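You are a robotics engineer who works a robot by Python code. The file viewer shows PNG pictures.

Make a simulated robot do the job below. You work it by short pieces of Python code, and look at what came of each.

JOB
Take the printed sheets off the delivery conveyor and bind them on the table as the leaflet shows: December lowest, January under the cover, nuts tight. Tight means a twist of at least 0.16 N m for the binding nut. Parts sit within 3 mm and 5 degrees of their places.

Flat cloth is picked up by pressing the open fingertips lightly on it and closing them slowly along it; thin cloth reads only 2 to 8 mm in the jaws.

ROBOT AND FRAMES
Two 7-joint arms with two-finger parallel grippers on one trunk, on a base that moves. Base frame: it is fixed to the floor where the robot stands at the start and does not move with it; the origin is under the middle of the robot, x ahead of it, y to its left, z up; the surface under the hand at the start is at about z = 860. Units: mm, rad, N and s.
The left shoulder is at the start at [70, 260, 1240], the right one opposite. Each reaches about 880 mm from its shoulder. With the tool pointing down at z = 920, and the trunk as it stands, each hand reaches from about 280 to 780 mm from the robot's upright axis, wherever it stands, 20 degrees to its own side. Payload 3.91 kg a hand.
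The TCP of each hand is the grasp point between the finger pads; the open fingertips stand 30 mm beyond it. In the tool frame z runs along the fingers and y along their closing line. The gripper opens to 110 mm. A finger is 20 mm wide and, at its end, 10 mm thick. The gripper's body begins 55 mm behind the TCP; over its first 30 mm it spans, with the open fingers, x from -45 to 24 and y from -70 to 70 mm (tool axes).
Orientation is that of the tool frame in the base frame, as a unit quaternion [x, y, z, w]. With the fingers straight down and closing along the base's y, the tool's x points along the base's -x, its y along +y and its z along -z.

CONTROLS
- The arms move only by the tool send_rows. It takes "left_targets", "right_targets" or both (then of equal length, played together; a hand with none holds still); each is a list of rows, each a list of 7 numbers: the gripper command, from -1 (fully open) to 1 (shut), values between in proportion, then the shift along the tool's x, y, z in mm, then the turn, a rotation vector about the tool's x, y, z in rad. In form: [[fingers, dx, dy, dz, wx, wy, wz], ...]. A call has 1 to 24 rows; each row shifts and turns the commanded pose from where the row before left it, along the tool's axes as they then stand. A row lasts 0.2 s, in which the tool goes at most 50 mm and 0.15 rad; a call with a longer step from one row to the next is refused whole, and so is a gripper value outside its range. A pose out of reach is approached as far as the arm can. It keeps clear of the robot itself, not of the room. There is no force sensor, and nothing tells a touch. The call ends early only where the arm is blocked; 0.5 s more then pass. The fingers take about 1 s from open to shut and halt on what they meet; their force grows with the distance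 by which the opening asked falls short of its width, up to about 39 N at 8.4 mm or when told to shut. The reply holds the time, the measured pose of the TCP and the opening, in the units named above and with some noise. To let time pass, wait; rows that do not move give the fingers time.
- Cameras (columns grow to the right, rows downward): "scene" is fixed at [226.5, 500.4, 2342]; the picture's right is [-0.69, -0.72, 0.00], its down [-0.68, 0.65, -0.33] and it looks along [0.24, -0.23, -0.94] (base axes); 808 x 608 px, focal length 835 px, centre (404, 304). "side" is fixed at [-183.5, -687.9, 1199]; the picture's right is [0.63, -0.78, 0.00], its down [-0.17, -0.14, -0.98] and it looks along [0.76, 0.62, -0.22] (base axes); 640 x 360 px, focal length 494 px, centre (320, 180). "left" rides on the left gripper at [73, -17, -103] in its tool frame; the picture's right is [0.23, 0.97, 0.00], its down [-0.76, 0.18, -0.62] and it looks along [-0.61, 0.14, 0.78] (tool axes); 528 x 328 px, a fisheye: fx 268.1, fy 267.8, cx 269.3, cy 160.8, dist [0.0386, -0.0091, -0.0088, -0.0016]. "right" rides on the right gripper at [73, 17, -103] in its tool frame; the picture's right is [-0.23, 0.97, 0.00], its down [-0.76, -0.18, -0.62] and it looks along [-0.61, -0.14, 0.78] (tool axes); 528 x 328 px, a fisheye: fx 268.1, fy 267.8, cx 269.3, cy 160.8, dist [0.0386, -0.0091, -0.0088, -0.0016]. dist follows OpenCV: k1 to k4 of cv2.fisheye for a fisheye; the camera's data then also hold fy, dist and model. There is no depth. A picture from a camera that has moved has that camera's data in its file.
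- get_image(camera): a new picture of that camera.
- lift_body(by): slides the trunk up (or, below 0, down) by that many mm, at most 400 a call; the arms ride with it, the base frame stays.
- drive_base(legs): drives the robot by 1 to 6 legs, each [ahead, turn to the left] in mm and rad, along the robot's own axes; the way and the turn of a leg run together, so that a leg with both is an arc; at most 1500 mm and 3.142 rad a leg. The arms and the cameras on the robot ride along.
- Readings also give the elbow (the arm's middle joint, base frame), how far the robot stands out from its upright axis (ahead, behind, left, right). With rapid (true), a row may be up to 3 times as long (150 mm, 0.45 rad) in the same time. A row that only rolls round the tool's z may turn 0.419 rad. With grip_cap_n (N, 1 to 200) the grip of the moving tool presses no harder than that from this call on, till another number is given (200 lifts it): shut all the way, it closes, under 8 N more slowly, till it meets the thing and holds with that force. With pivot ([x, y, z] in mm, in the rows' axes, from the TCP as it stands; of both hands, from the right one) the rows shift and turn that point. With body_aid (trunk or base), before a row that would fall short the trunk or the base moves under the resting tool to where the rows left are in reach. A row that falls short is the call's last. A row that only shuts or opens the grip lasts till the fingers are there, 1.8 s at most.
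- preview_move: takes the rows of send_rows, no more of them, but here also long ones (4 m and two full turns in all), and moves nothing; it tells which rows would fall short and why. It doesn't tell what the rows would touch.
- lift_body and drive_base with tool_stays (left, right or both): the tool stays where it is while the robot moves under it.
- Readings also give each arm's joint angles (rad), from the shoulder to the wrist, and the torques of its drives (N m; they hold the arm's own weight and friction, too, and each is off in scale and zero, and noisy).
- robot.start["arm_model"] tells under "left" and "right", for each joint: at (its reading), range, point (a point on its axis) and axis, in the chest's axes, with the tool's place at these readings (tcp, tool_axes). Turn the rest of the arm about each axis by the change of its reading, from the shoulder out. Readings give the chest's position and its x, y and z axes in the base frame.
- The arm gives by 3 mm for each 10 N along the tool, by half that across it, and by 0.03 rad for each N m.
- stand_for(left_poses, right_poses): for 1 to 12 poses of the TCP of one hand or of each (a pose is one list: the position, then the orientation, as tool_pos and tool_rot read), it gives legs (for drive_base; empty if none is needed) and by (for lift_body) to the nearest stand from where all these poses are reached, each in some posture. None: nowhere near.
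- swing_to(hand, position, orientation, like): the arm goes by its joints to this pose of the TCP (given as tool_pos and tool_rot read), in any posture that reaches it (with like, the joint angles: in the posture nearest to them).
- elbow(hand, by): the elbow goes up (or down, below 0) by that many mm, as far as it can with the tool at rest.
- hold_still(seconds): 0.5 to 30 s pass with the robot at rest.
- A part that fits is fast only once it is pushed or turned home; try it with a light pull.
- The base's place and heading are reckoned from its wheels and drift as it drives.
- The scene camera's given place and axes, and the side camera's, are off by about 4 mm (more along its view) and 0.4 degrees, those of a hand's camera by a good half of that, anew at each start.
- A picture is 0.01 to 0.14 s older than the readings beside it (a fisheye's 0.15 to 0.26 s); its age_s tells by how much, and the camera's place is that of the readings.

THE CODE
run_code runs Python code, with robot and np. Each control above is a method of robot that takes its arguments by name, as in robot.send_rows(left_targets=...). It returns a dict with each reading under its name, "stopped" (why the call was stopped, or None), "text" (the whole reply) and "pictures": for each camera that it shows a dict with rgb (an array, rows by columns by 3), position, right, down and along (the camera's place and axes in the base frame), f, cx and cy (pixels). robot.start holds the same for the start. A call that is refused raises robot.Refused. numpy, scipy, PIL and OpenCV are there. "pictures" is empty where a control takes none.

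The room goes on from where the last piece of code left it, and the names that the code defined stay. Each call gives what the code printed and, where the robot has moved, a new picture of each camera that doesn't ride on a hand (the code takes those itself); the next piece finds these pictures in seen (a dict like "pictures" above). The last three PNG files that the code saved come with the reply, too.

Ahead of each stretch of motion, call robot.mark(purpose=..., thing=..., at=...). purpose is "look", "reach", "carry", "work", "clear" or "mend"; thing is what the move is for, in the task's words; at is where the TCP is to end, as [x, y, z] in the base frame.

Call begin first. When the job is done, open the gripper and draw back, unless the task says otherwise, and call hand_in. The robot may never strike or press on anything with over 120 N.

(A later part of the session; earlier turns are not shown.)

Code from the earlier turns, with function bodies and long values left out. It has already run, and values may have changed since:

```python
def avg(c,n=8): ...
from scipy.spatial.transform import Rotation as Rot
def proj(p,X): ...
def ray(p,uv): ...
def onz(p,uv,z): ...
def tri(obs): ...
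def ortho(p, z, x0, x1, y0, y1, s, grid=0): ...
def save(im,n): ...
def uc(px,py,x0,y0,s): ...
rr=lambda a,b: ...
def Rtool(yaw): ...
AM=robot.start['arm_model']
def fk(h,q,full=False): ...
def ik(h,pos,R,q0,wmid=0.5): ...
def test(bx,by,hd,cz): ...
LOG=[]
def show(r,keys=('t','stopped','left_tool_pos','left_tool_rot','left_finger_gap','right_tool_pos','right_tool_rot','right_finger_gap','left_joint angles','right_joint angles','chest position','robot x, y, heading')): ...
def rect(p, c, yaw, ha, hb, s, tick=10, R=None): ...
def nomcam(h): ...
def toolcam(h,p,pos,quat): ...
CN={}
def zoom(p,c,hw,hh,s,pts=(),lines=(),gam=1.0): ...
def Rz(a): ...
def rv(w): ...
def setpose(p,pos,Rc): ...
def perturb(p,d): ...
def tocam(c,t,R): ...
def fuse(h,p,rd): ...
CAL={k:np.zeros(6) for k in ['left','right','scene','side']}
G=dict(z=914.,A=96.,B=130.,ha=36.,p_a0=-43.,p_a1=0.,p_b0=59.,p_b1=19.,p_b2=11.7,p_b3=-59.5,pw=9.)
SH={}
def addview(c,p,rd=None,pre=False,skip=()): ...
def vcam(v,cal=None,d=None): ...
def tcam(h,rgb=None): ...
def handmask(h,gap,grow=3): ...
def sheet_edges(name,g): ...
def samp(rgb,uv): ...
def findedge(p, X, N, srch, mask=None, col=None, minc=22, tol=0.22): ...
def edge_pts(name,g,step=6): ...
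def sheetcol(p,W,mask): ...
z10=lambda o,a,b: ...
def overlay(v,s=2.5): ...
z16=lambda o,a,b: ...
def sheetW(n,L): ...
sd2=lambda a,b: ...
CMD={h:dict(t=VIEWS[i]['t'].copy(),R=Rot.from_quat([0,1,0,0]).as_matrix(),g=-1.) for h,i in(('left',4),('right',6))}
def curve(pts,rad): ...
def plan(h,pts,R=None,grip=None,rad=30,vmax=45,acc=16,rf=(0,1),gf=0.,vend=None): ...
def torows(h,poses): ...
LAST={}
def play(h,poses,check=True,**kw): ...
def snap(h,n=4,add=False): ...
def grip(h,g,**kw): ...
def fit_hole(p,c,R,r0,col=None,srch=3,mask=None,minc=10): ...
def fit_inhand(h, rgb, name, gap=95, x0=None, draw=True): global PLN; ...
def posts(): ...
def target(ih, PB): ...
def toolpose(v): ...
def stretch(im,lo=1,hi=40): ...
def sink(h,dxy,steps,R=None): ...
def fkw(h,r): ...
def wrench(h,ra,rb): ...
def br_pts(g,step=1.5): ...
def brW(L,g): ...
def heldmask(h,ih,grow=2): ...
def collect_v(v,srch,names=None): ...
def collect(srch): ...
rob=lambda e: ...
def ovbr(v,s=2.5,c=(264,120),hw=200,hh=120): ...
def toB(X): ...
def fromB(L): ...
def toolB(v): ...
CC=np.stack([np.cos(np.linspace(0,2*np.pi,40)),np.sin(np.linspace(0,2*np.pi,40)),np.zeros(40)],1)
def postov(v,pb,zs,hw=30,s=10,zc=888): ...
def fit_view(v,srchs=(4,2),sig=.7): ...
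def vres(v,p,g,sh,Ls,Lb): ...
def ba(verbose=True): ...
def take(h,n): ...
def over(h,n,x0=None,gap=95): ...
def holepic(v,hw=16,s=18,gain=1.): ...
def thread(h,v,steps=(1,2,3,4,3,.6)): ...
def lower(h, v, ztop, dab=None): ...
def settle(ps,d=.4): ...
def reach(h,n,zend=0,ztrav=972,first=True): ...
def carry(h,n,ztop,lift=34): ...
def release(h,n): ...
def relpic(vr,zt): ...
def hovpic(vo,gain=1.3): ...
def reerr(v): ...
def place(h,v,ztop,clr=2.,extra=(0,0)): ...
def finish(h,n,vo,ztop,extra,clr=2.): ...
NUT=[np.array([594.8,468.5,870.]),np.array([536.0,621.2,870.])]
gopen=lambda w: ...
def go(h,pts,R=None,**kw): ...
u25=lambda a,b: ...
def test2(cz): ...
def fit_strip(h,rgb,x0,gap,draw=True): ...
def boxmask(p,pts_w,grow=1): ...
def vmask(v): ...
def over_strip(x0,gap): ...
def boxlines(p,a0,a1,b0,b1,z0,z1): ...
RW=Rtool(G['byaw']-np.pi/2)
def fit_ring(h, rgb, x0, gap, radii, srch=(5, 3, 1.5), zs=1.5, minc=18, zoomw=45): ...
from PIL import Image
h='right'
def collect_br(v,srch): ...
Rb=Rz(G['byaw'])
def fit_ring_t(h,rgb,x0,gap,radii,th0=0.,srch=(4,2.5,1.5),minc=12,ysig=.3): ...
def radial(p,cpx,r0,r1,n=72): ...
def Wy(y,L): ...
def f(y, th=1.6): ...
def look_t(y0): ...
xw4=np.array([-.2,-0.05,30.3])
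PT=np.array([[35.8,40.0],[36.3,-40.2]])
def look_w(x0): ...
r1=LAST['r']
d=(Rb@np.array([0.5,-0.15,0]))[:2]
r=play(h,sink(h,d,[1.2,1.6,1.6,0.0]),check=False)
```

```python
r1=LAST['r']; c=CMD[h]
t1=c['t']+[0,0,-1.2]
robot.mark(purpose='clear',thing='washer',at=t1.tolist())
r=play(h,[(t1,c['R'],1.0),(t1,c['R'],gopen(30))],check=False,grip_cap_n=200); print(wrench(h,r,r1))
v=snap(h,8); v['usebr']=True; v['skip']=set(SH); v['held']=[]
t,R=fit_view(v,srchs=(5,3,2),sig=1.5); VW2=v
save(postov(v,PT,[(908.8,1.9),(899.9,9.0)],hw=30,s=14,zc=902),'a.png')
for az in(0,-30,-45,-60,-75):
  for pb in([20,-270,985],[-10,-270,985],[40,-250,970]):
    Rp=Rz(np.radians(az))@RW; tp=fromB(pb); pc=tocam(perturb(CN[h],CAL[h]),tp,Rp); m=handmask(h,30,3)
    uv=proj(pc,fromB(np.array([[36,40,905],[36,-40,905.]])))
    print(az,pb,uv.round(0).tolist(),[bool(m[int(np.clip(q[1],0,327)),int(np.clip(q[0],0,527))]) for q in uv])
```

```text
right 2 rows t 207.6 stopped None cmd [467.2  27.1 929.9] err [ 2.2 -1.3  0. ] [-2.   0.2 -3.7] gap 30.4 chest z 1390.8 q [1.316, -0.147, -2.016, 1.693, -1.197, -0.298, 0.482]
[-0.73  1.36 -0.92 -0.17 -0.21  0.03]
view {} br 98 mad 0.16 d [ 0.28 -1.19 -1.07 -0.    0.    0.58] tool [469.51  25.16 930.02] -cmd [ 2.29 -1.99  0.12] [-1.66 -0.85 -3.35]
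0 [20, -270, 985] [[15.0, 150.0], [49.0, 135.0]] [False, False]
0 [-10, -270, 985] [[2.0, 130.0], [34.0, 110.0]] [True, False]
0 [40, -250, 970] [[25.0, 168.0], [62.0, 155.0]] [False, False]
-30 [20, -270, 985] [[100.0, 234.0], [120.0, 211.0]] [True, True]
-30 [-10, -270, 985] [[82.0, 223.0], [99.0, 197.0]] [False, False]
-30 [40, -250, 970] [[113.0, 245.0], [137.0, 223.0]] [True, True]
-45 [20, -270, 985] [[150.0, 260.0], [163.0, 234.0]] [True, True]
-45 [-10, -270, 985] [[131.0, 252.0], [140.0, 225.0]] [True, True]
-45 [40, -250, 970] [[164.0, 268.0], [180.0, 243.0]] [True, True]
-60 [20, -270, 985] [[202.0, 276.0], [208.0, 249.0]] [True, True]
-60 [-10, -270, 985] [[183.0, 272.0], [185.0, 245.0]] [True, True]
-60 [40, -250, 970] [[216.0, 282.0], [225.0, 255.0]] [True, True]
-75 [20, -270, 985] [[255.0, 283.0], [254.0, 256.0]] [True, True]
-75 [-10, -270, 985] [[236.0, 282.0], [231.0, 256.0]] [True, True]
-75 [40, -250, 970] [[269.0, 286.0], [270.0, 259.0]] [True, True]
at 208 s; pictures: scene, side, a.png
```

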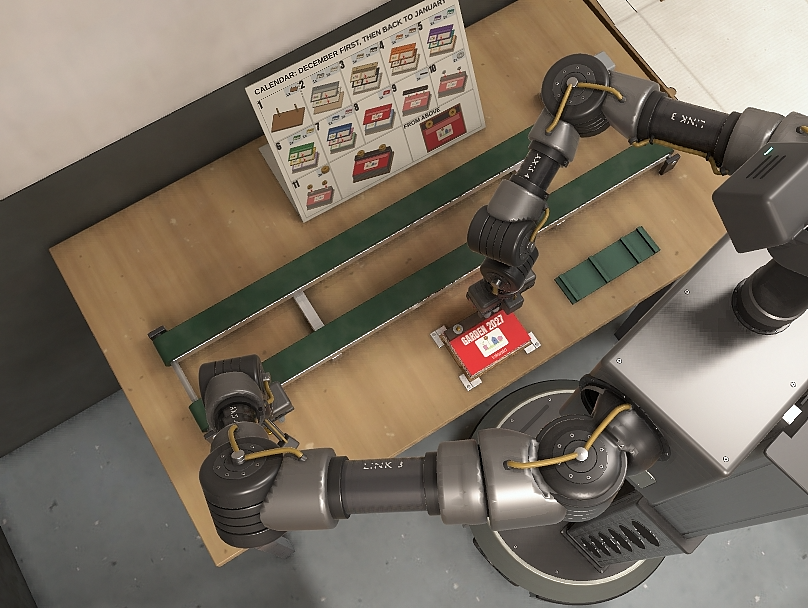

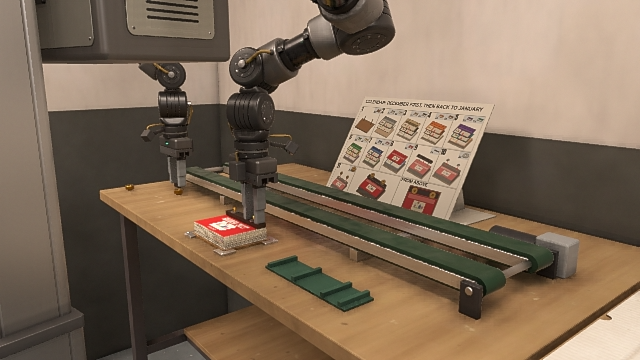

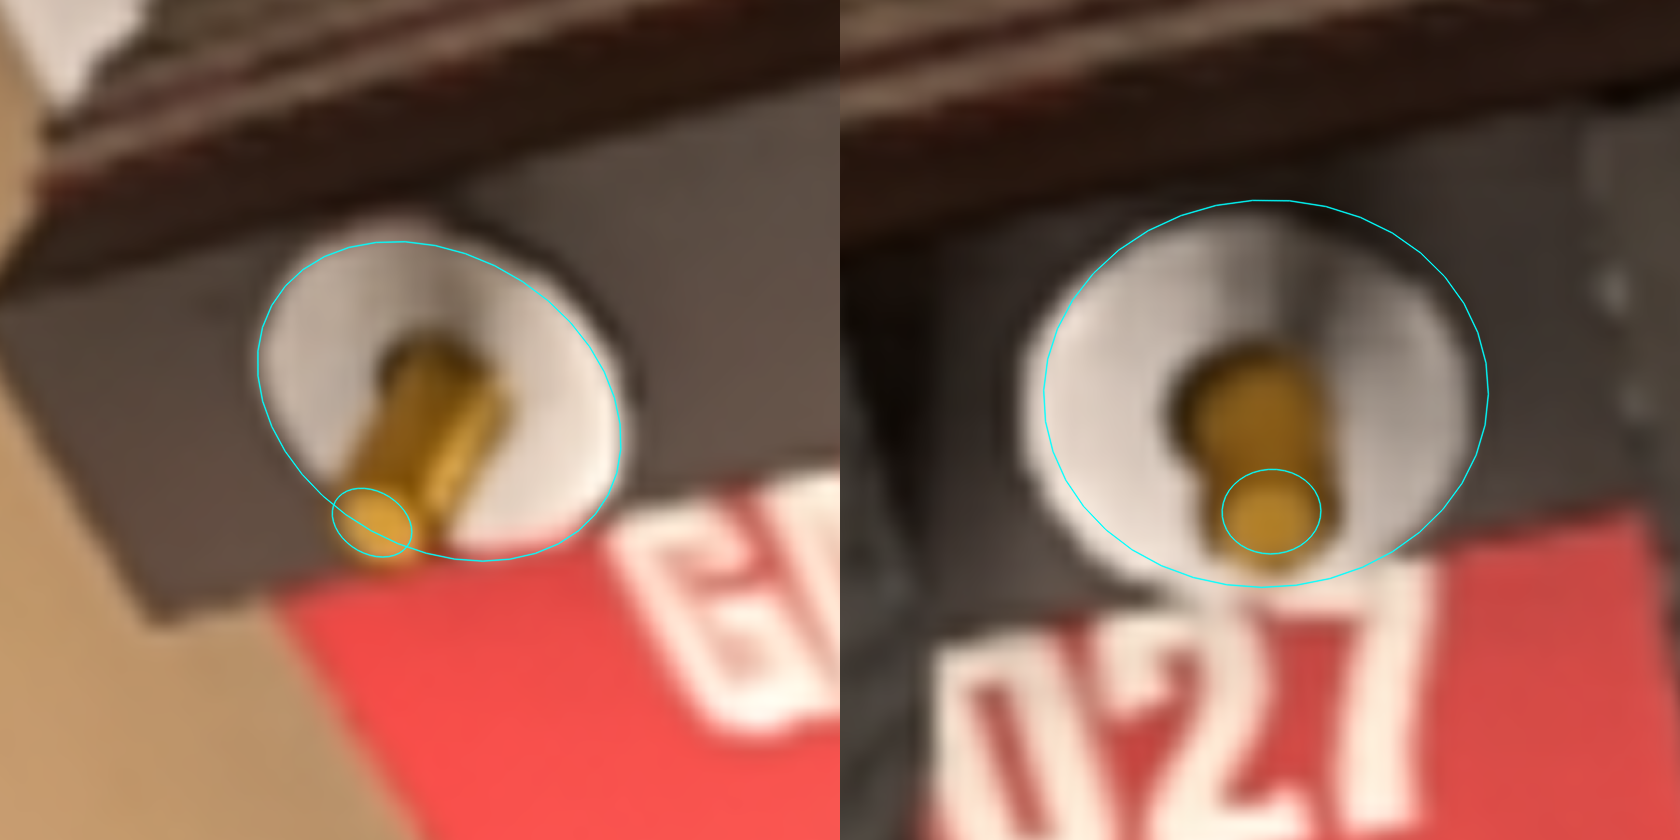

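```python
c=CMD[h]
tp=fromB([35,-275,980]); Rp=Rz(np.radians(-14))@RW
pc=tocam(perturb(CN[h],CAL[h]),tp,Rp); m=handmask(h,30,3)
uv=proj(pc,fromB(np.array([[36,40,905],[36,-40,905.]]))); print(uv,[bool(m[int(q[1]),int(q[0])]) for q in uv])
robot.mark(purpose='clear',thing='washer',at=tp.tolist())
p1=c['t'].copy(); p1[2]=972
r=go(h,[p1,tp],Rp,rad=28,settle=True,rf=(.15,1))
vr=snap(h,8); vr['usebr']=True; vr['skip']=set(SH); vr['held']=[]
p=vcam(vr)
save(zoom(p,proj(p,fromB([20,0,895])),70,50,10)[0],'a.png')
sd=perturb(avg('side',12),CAL['side'])
save(zoom(sd,proj(sd,fromB([36,0,900])),36,22,20)[0],'b.png')
vl=snap('left',6)
Image.fromarray(np.clip(vl['rgb'],0,255).astype(np.uint8)).resize((1584,984),Image.BICUBIC).save('l.png')
```

```text
[[ 56.2  206.45]
 [ 84.04 188.49]] [False, False]
right 11 rows t 210.2 stopped None cmd [ 420.2 -205.3  980. ] err [ 0.  -0.9  0.8] [ 3.9 -0.9  1.2] gap 30.4 chest z 1390.7 q [1.435, 0.438, -2.14, 2.379, -1.196, -0.532, 0.756]
at 210 s; pictures: scene, side, a.png, b.png, l.png
```

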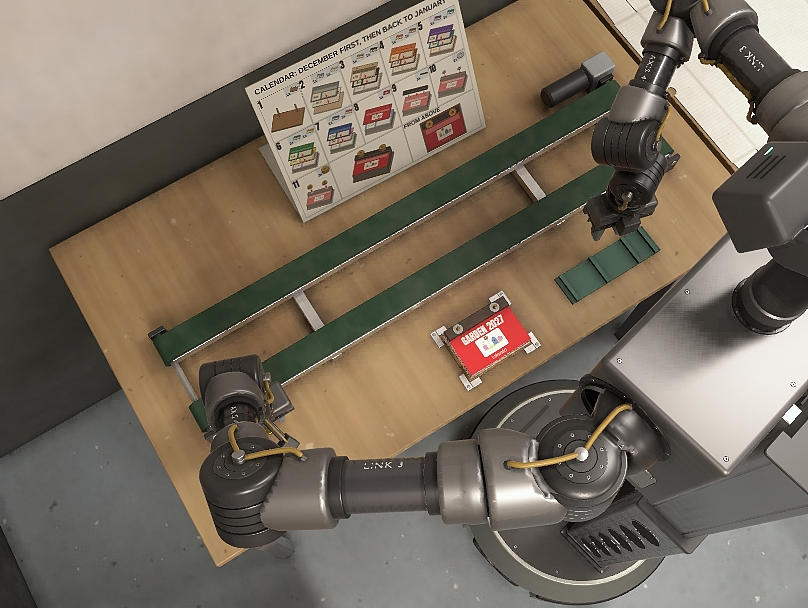

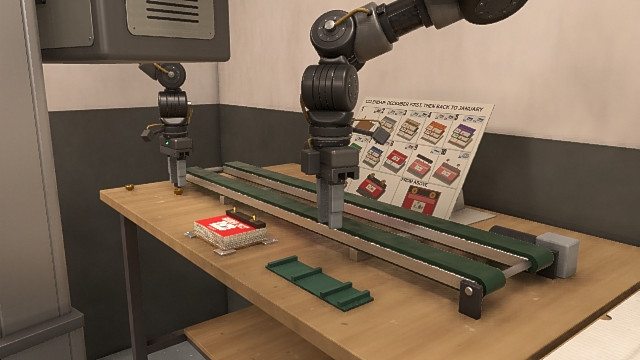

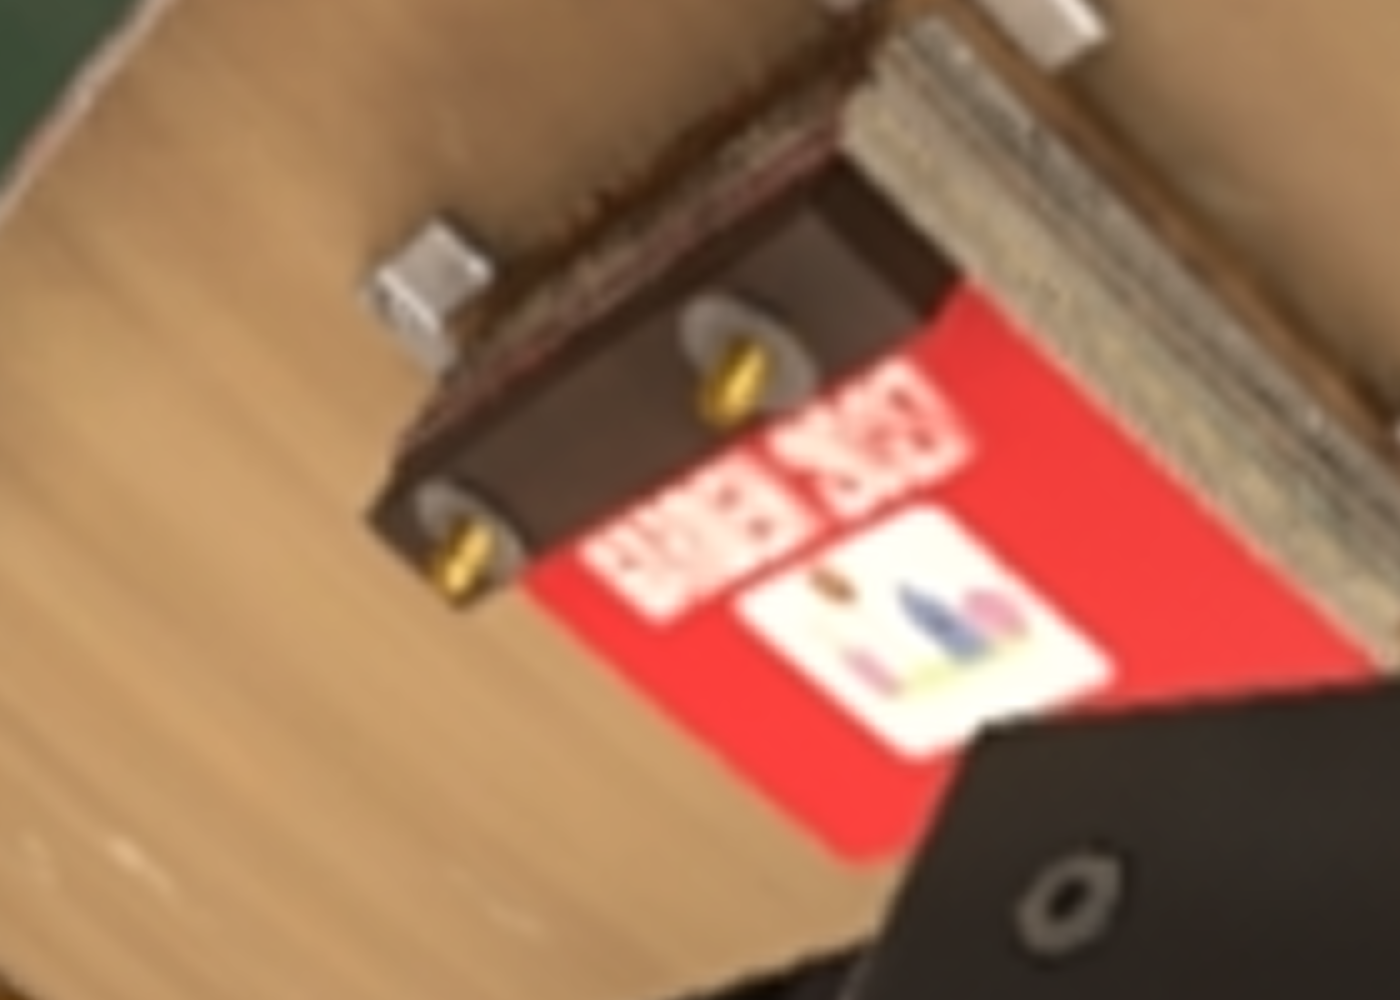

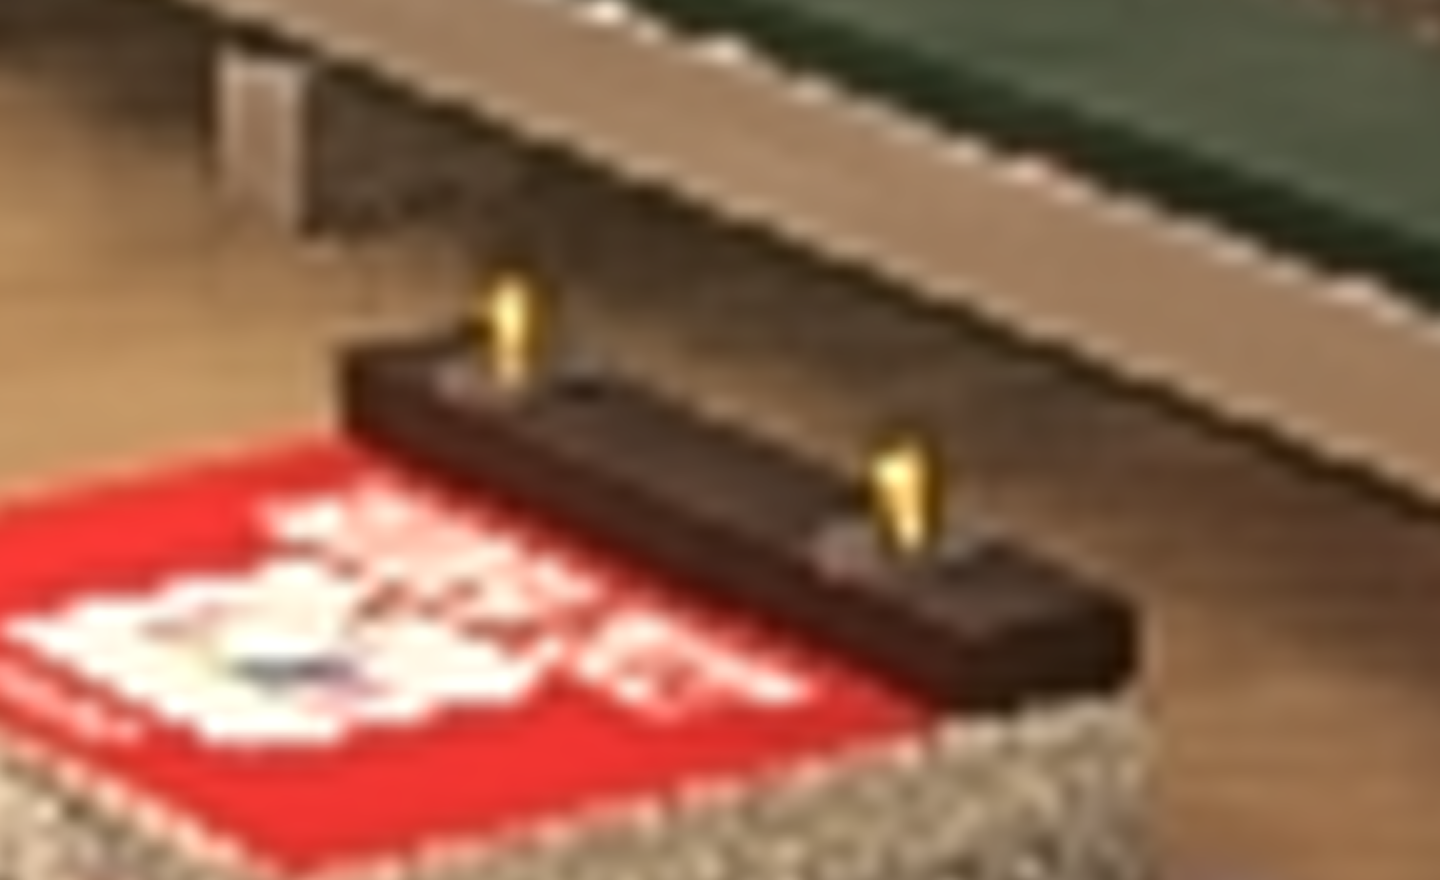

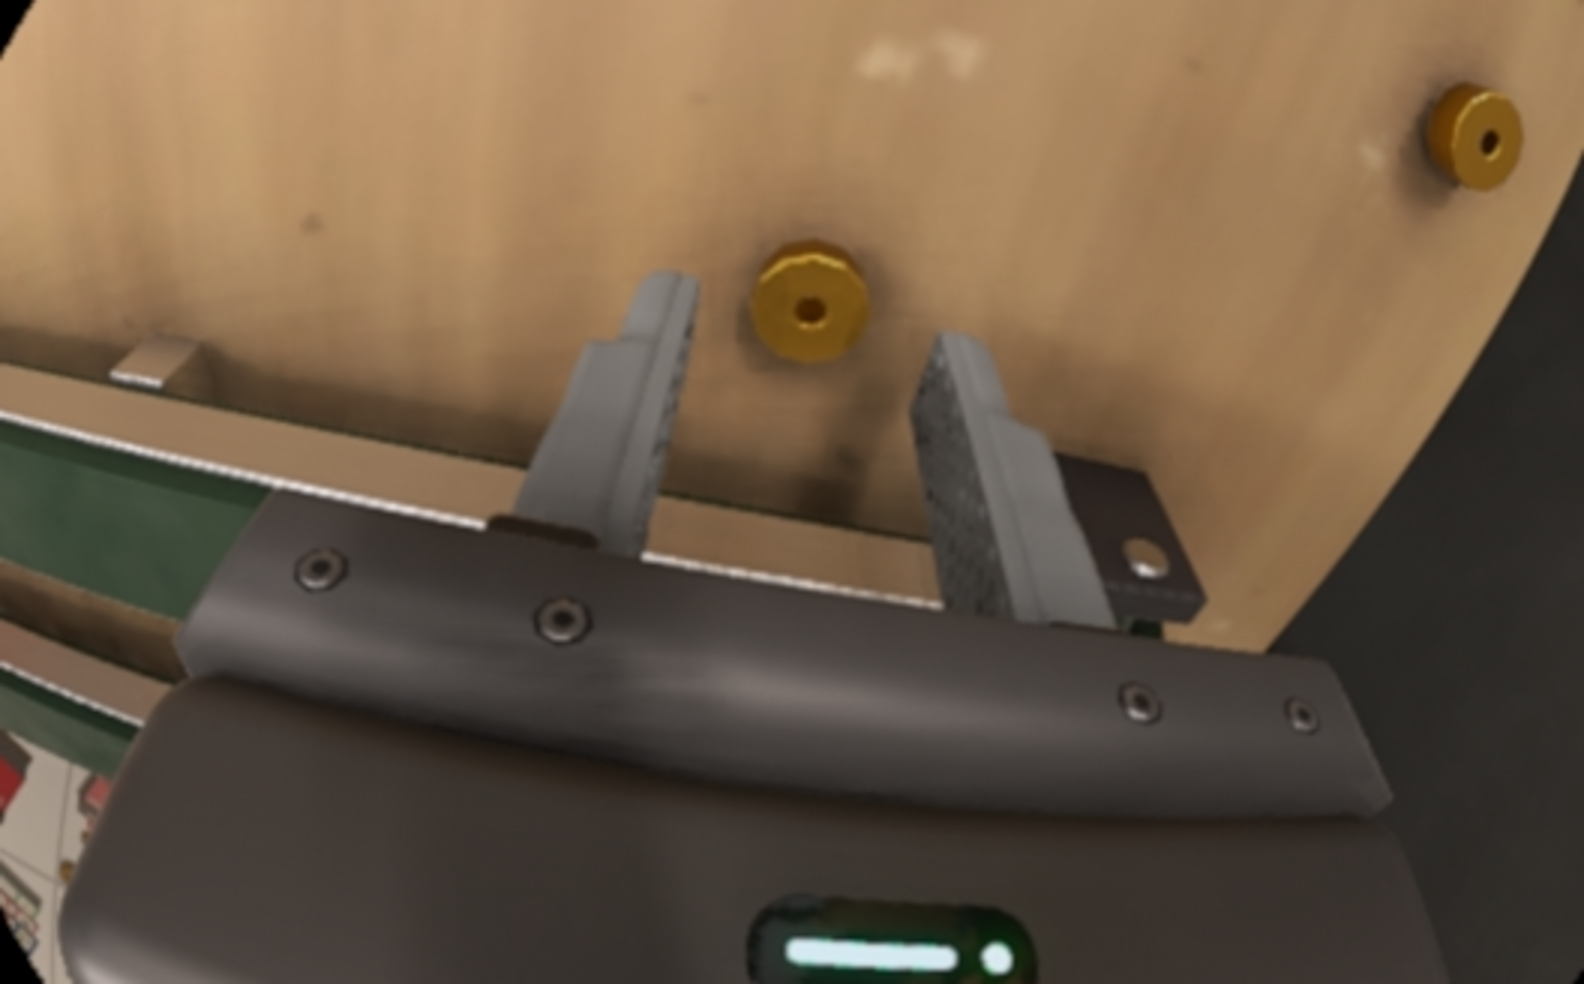

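```python
h='left'
vl=snap('left',10); p=tcam(h,vl['rgb'])
xn=fit_ring(h,vl['rgb'],[0,0,49],0,[(12.3,-1),(3.0,1)],zs=1.0,srch=(4,2.5,1.5),minc=12)
a=zoom(p,proj(p,xn),28,28,16)[0]; b=zoom(p,proj(p,xn),28,28,16,lines=[proj(p,CC*12.5+xn),proj(p,CC*3+xn),proj(p,CC*12.5+xn+[0,0,8])])[0]
save(np.hstack([a,b]),'a.png')
# rectified top view of the nut
g=np.arange(-18,18,.05); X,Y=np.meshgrid(g,g); Pn=np.stack([-Y,X,0*X],-1)+xn
im=samp(vl['rgb'],proj(p,Pn.reshape(-1,3)).reshape(len(g),len(g),2)); save(np.clip(im*1.3,0,255).astype(np.uint8),'b.png')
print(CMD[h], LAST['r']['left_joint angles'])
```

```text
ring [-1.27  0.28 48.69] n 85 edge {0: 0.05, 1: -0.06}
{'t': array([594. , 468.8, 919.2]), 'R': array([[-0.98,  0.21,  0.  ],
       [ 0.21,  0.98,  0.  ],
       [ 0.  ,  0.  , -1.  ]]), 'g': 0.19999999999999996} [1.431, 0.913, -2.171, 1.478, -0.857, -0.023, 1.951]
at 210 s; pictures: a.png, b.png
```

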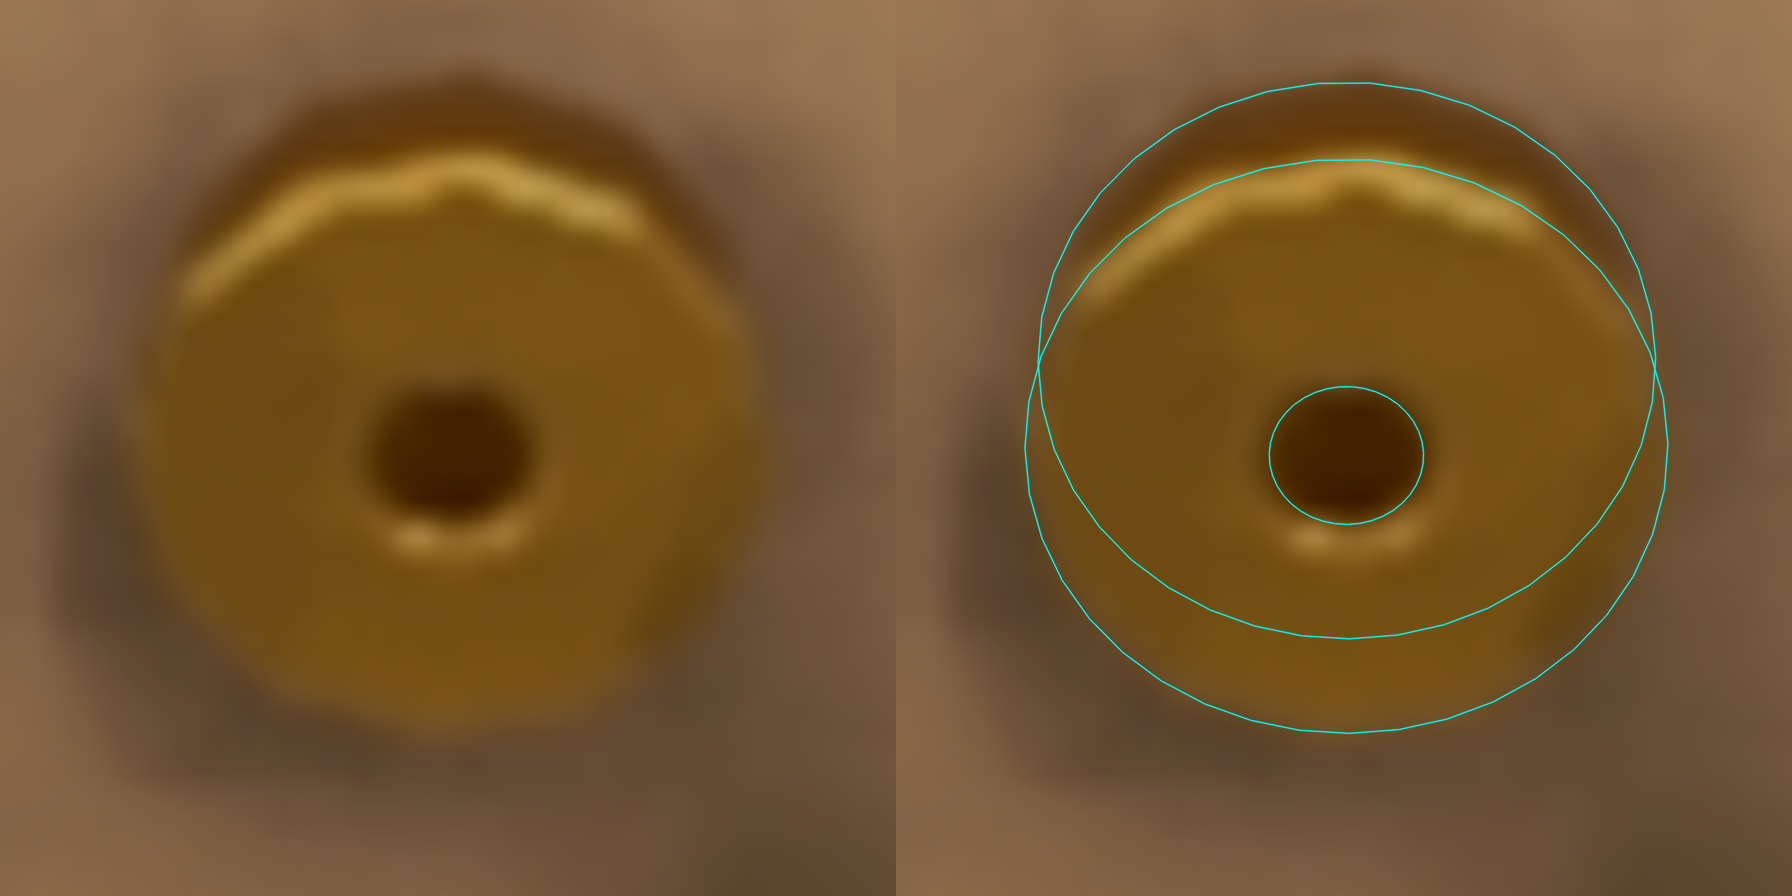

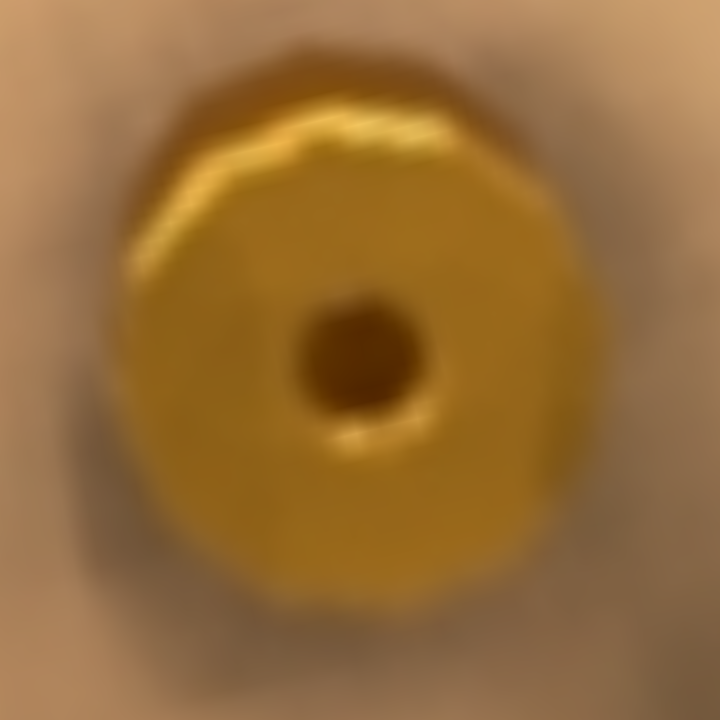

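```python
c=CMD[h]; r0=LAST['r']
Rn=c['R']@rv(np.array([0,0,np.radians(6.7)]))
t2=c['t']+c['R']@np.array([-1.0,0.2,26.5])
robot.mark(purpose='reach',thing='binding nut',at=t2.tolist())
r=go(h,[t2],Rn,grip=gopen(37),vmax=14,rf=(0,.6),settle=True,grip_cap_n=200); print(wrench(h,r,r0))
vl=snap('left',8); p=tcam(h,vl['rgb'])
xn=fit_ring(h,vl['rgb'],[0,0,22.2],vl['gap'],[(12.3,-1),(3.0,1)],zs=1.0,srch=(4,2.5,1.5),minc=12)
a=zoom(p,proj(p,xn),45,45,10)[0]; b=zoom(p,proj(p,xn),45,45,10,lines=[proj(p,CC*12.5+xn),proj(p,CC*3+xn),proj(p,CC*12.5+xn+[0,0,8])])[0]
save(np.hstack([a,b]),'a.png')
sd=perturb(avg('side',8),CAL['side'])
save(zoom(sd,proj(sd,np.array(NUT[0])),20,15,24)[0],'b.png')
```

```text
left 4 rows t 211.2 stopped None cmd [595.  468.8 892.7] err [ 2.2 -0.8  0.4] [-2.   0.3  8.3] gap 36.8 chest z 1389.6 q [1.361, 0.885, -2.147, 1.412, -0.824, -0.023, 1.812]
[ 0.36 -0.07  0.12  0.03  0.17 -0.02]
ring [-0.09 -0.28 21.11] n 92 edge {0: 0.1, 1: -0.19}
at 211 s; pictures: scene, side, a.png, b.png
```

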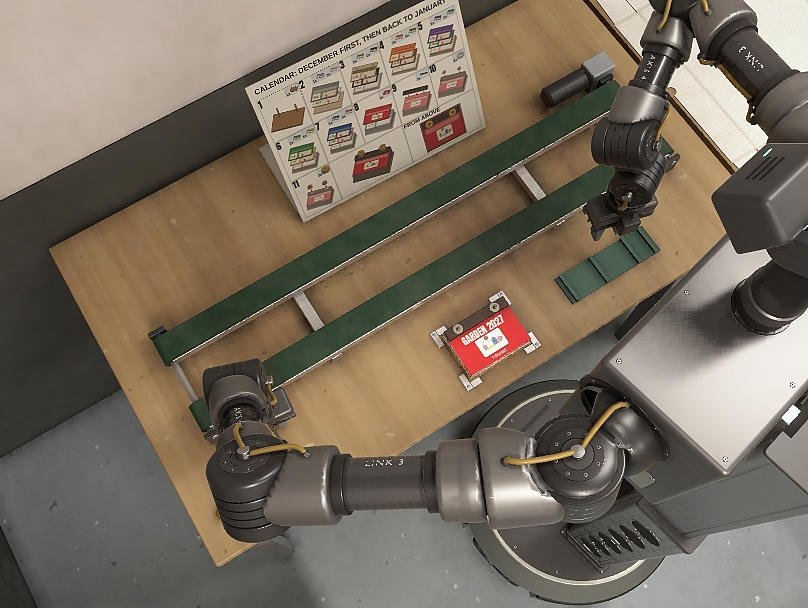

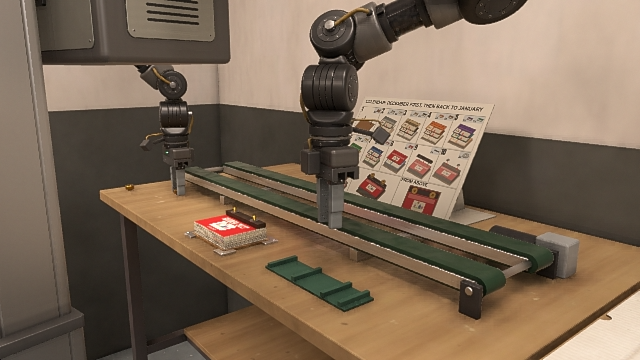

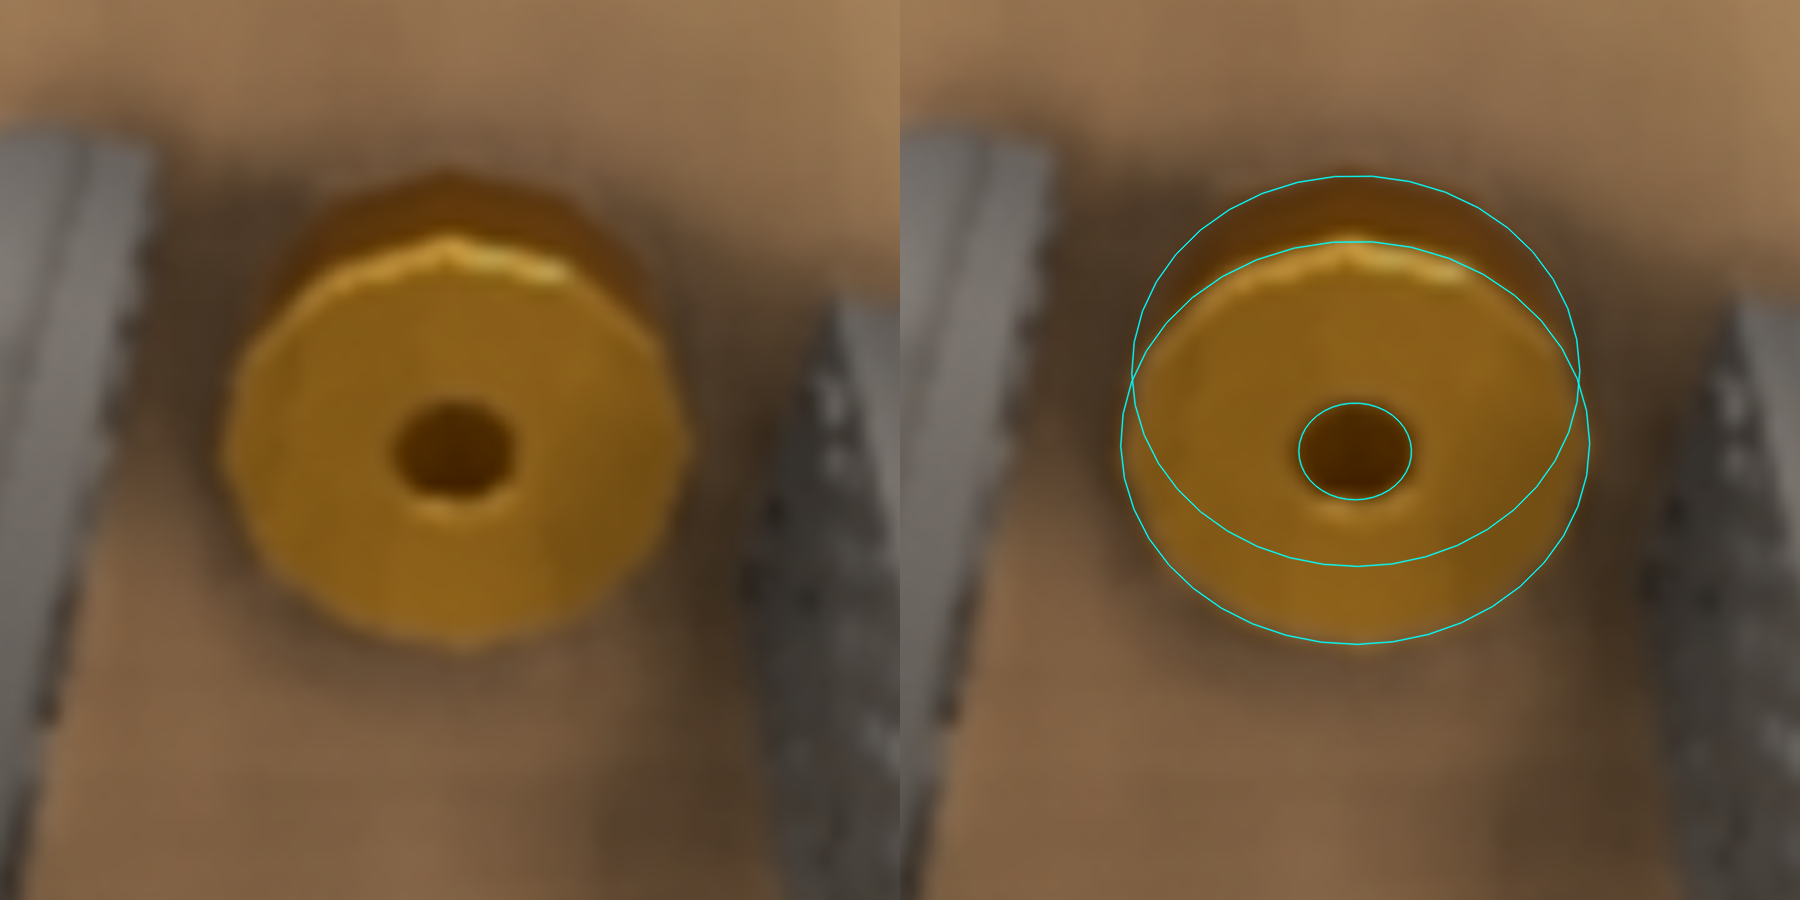

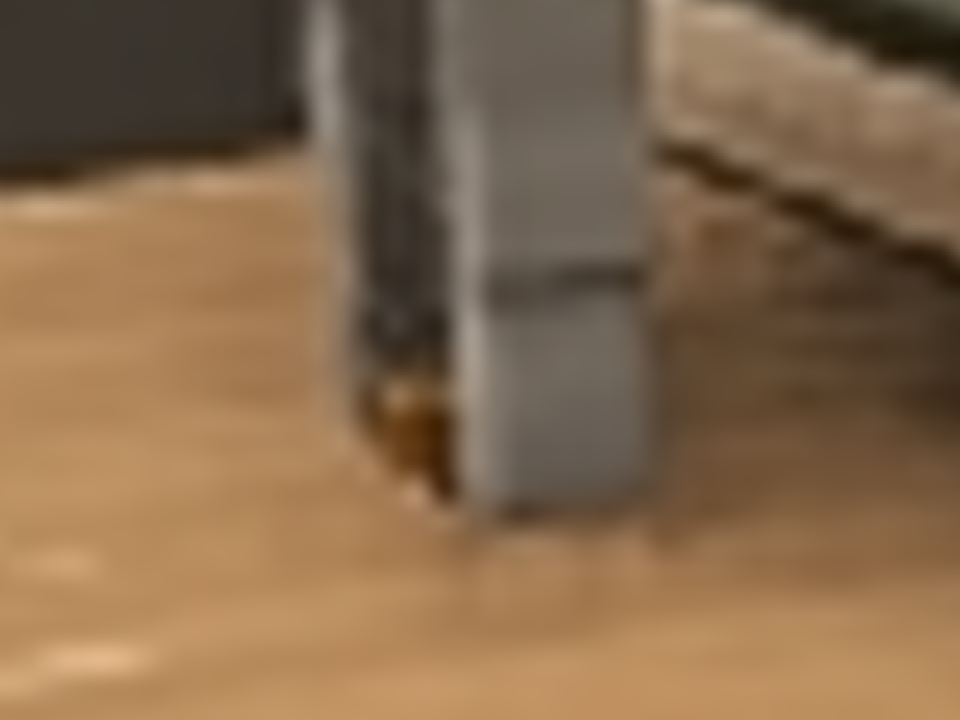

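```python
r=grip(h,1.0,grip_cap_n=25); print(wrench(h,r,r0))
vl=snap('left',8); p=tcam(h,vl['rgb'])
xn=fit_ring(h,vl['rgb'],[0,0,21.5],vl['gap'],[(12.3,-1),(3.0,1)],zs=1.0,srch=(4,2.5,1.5),minc=12)
a=zoom(p,proj(p,xn),45,45,10)[0]; b=zoom(p,proj(p,xn),45,45,10,lines=[proj(p,CC*12.5+xn),proj(p,CC*3+xn),proj(p,CC*12.5+xn+[0,0,8])])[0]
save(np.hstack([a,b]),'a.png')
print(r['text'])
print([ (j['range']) for j in robot.start['arm_model']['left']['joints']] if 'joints' in robot.start['arm_model']['left'] else robot.start['arm_model']['left'].keys())
```

```text
left 1 rows t 212.5 stopped None cmd [595.  468.8 892.7] err [ 0.7 -0.7  0.5] [-1.7  2.3  0.1] gap 22.8 chest z 1389.6 q [1.36, 0.885, -2.149, 1.412, -0.822, -0.023, 1.803]
[ 2.58  0.42 -3.09 -0.11  0.49 -0.09]
ring [-0.33  0.19 20.92] n 66 edge {0: 0.14, 1: -0.12}
t: 212.5
left_tool_pos: [595.7, 468.1, 893.2]
left_tool_rot: [0.161, 0.987, -0.001, -0.001]
left_finger_gap: 22.8
left_joint angles: [1.36, 0.885, -2.149, 1.412, -0.822, -0.023, 1.803]
left_joint torques: [18.19, 3.96, 5.44, 0.2, -0.08, -0.12, 0.04]
left_elbow: [437.2, 536.8, 1317.2]
right_tool_pos: [420.3, -206.0, 980.8]
right_tool_rot: [0.975, -0.223, 0.0, -0.002]
right_finger_gap: 30.4
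right_joint angles: [1.442, 0.435, -2.14, 2.386, -1.199, -0.529, 0.763]
right_joint torques: [15.02, 1.09, 4.3, 3.33, -0.25, -0.04, -0.02]
right_elbow: [539.9, -394.9, 1328.7]
left joints allow a turn about the tool's z of: [4.887, -1.396]
trunk travel left (down, up): [-900.0, 40.0]
robot x, y, heading: [118.7, 2.8, 0.002]
stands out: [534.0, 284.0, 615.0, 473.0]
chest position: [120.2, -0.4, 1389.6]
chest axes: [[1.0, 0.0014, -0.0001], [-0.0014, 1.0, -0.0001], [0.0001, 0.0001, 1.0]]
dict_keys(['at', 'range', 'point', 'axis', 'slides', 'tcp', 'tool_axes'])
at 213 s; pictures: scene, side, a.png
```

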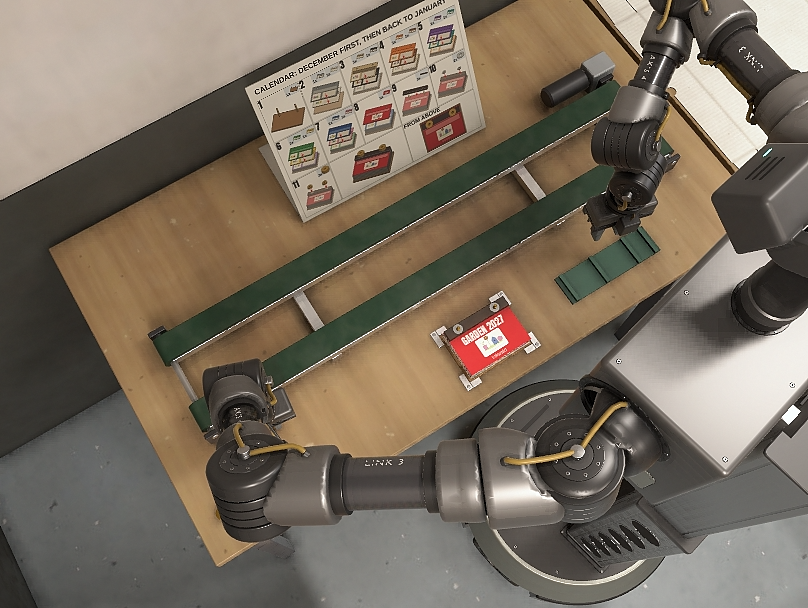

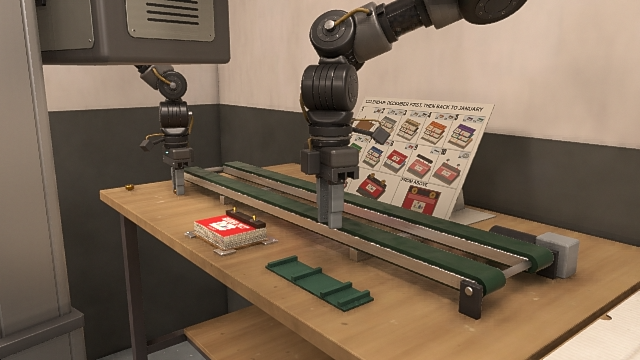

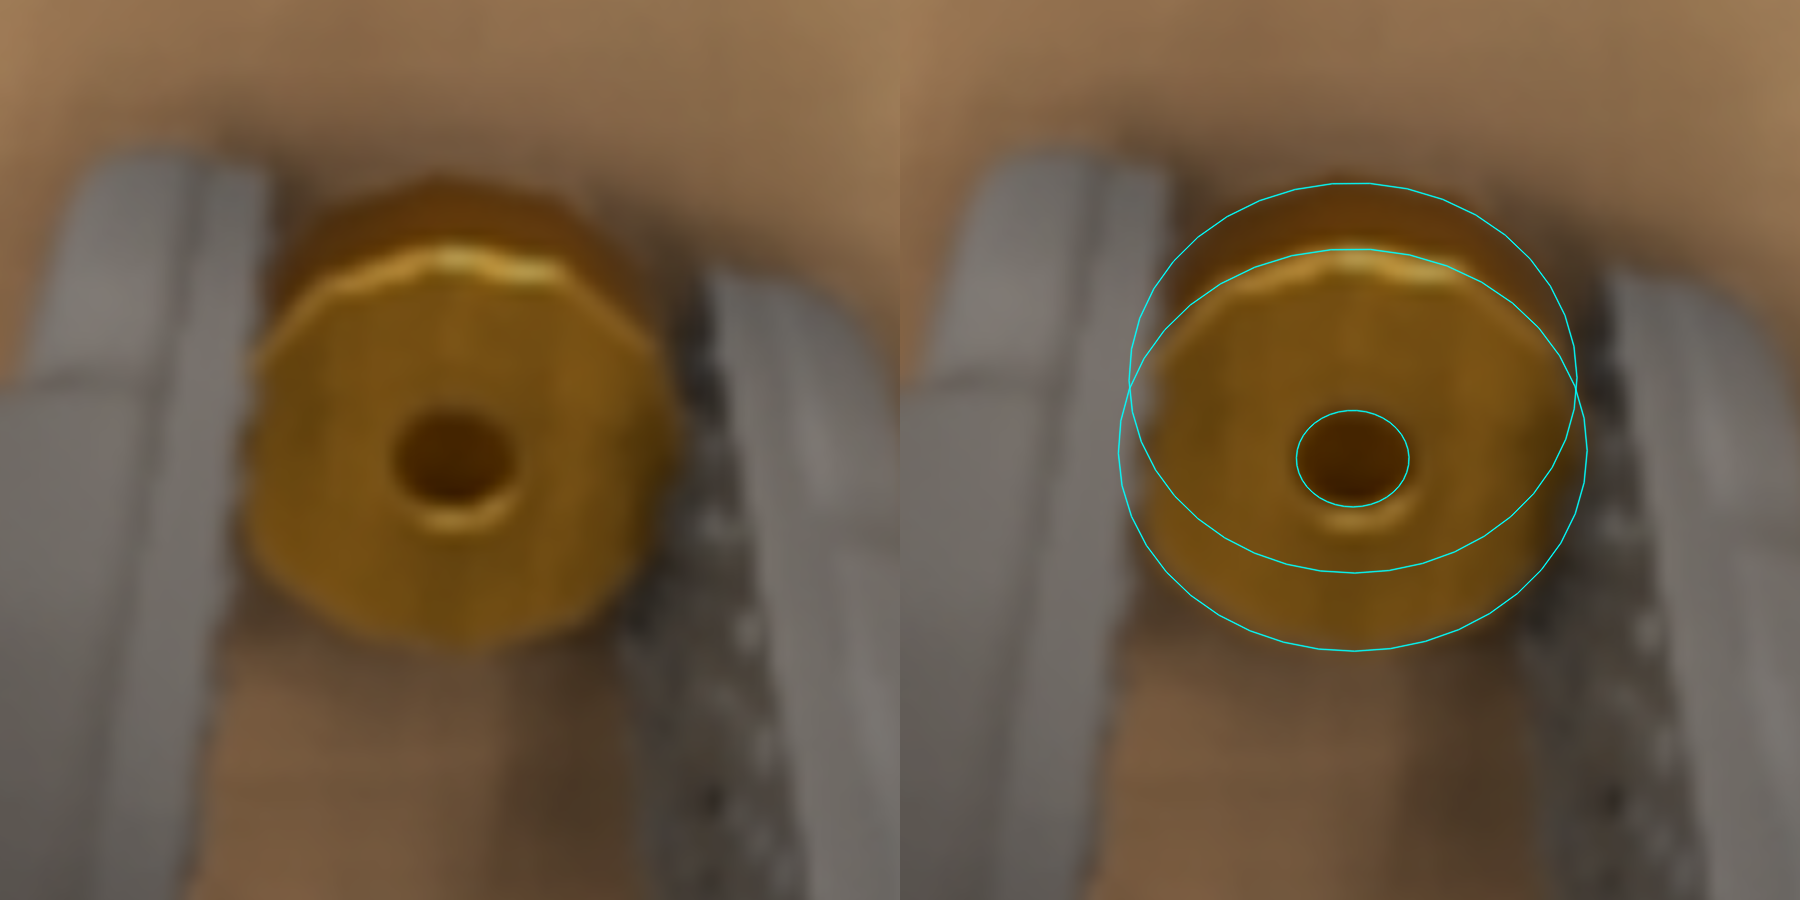

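```python
print(AM['left']['range'])
q0=np.array(r['left_joint angles']); ch=np.array(r['chest position'])
print(fk('left',q0)[0]+ch)
for P in PT:
  for yw in (0,.5,.9,1.2):
    pos=fromB([P[0],P[1],945])
    q,e=ik('left',pos-ch,Rtool(G['byaw']+yw),q0); print(P,yw,q.round(2),round(e,2))
for rr in LOG[::-1]:
    tp_=np.array(rr['left_tool_pos'])
    if np.linalg.norm(tp_[:2]-[450,70])<60:
        Rr=Rot.from_quat(rr['left_tool_rot']).as_matrix(); print(rr['t'],toB(tp_),np.arctan2(Rr[1,1],Rr[0,1])-G['byaw'],rr['left_joint angles'],rr['chest position']); break
```

```text
[[-1.15192, 2.96706], [-0.40143, 2.56563], [-2.56563, 2.56563], [0.03491, 2.51327], [-1.46608, 1.46608], [-2.00713, 2.00713], [-3.00197, 3.00197]]
[596.84 467.59 892.27]
[35.8 40. ] 0 [ 1.41  0.18 -2.1   1.99 -1.11 -0.36  1.56] 0.0
[35.8 40. ] 0.5 [ 1.41  0.18 -2.1   1.99 -1.12 -0.36  2.06] 0.0
[35.8 40. ] 0.9 [ 1.4   0.18 -2.08  1.99 -1.13 -0.37  2.46] 0.0
[35.8 40. ] 1.2 [ 1.39  0.19 -2.07  1.98 -1.15 -0.37  2.75] 0.0
[ 36.3 -40.2] 0 [ 1.4  -0.04 -2.08  1.88 -1.13 -0.31  1.69] 0.0
[ 36.3 -40.2] 0.5 [ 1.4  -0.04 -2.07  1.88 -1.15 -0.31  2.19] 0.0
[ 36.3 -40.2] 0.9 [ 1.38 -0.03 -2.05  1.87 -1.16 -0.32  2.58] 0.0
[ 36.3 -40.2] 1.2 [ 1.37 -0.03 -2.03  1.87 -1.19 -0.32  2.87] 0.0
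117.7 [  0.32   0.44 912.6 ] 0.015232773142218797 [1.646, 0.047, -1.969, 2.283, -1.216, -0.195, 1.991] [118.6, -0.6, 1248.2]
at 213 s; pictures: none, as the robot has not moved
```

```python
c=CMD[h]
VR0=vr; SD0=perturb(avg('side',12),CAL['side'])
xn=np.array([-0.9,0.1,22.0])
RN=Rtool(G['byaw']+1.25)
tgt=fromB([35.5,40.2,947.5])-np.array([.6,-.8,0]); tgt[:2]-=(RN@xn)[:2]
robot.mark(purpose='carry',thing='binding nut',at=[tgt[0],tgt[1],938.])
p1=c['t'].copy(); p1[2]=962; p2=tgt.copy(); p2[2]=964
r=go(h,[p1,p2,tgt],RN,rad=28,rf=(.1,.85),settle=True)
def look_n(xn,post,show=True):
    v=snap('left',8); v['usebr']=True; v['skip']=set(SH); v['held']=[]
    t,R=fit_view(v,srchs=(5,3,2),sig=1.5); print('nut top B',toB(t+R@xn),'bottom',toB(t+R@(xn+[0,0,13])))
    return v
vl=look_n(xn,0)
save(ovbr(vl,4),'a.png')
save(postov(vl,PT,[(908.8,1.9),(899.9,9.0)],hw=30,s=14,zc=902),'b.png')
vr=snap('right',10); vr['usebr']=True; vr['skip']=set(SH); vr['held']=[]
pr_=vcam(vr); sd=perturb(avg('side',12),CAL['side'])
save(np.hstack([zoom(pr_,proj(pr_,fromB([*PT[0],912])),25,25,18)[0],zoom(sd,proj(sd,fromB([*PT[0],912])),18.75,18.75,24)[0]]),'c.png')
```

```text
left 15 rows t 215.8 stopped None cmd [483.9 104.3 947.5] err [ 3.1 -1.4 -0.8] [-1.4  2.5  1.5] gap 22.2 chest z 1390.1 q [1.358, 0.211, -2.007, 1.977, -1.199, -0.379, 2.782]
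view {} br 28 mad 0.21 d [-1.69 -0.96 -1.   -0.07  0.12 -0.02] tool [485.74 102.87 945.85] -cmd [ 1.88 -1.4  -1.65] [-1.91  2.08  1.28]
nut top B [ 36.84  39.83 923.85] bottom [ 36.82  39.8  910.85]
at 216 s; pictures: scene, side, a.png, b.png, c.png
```

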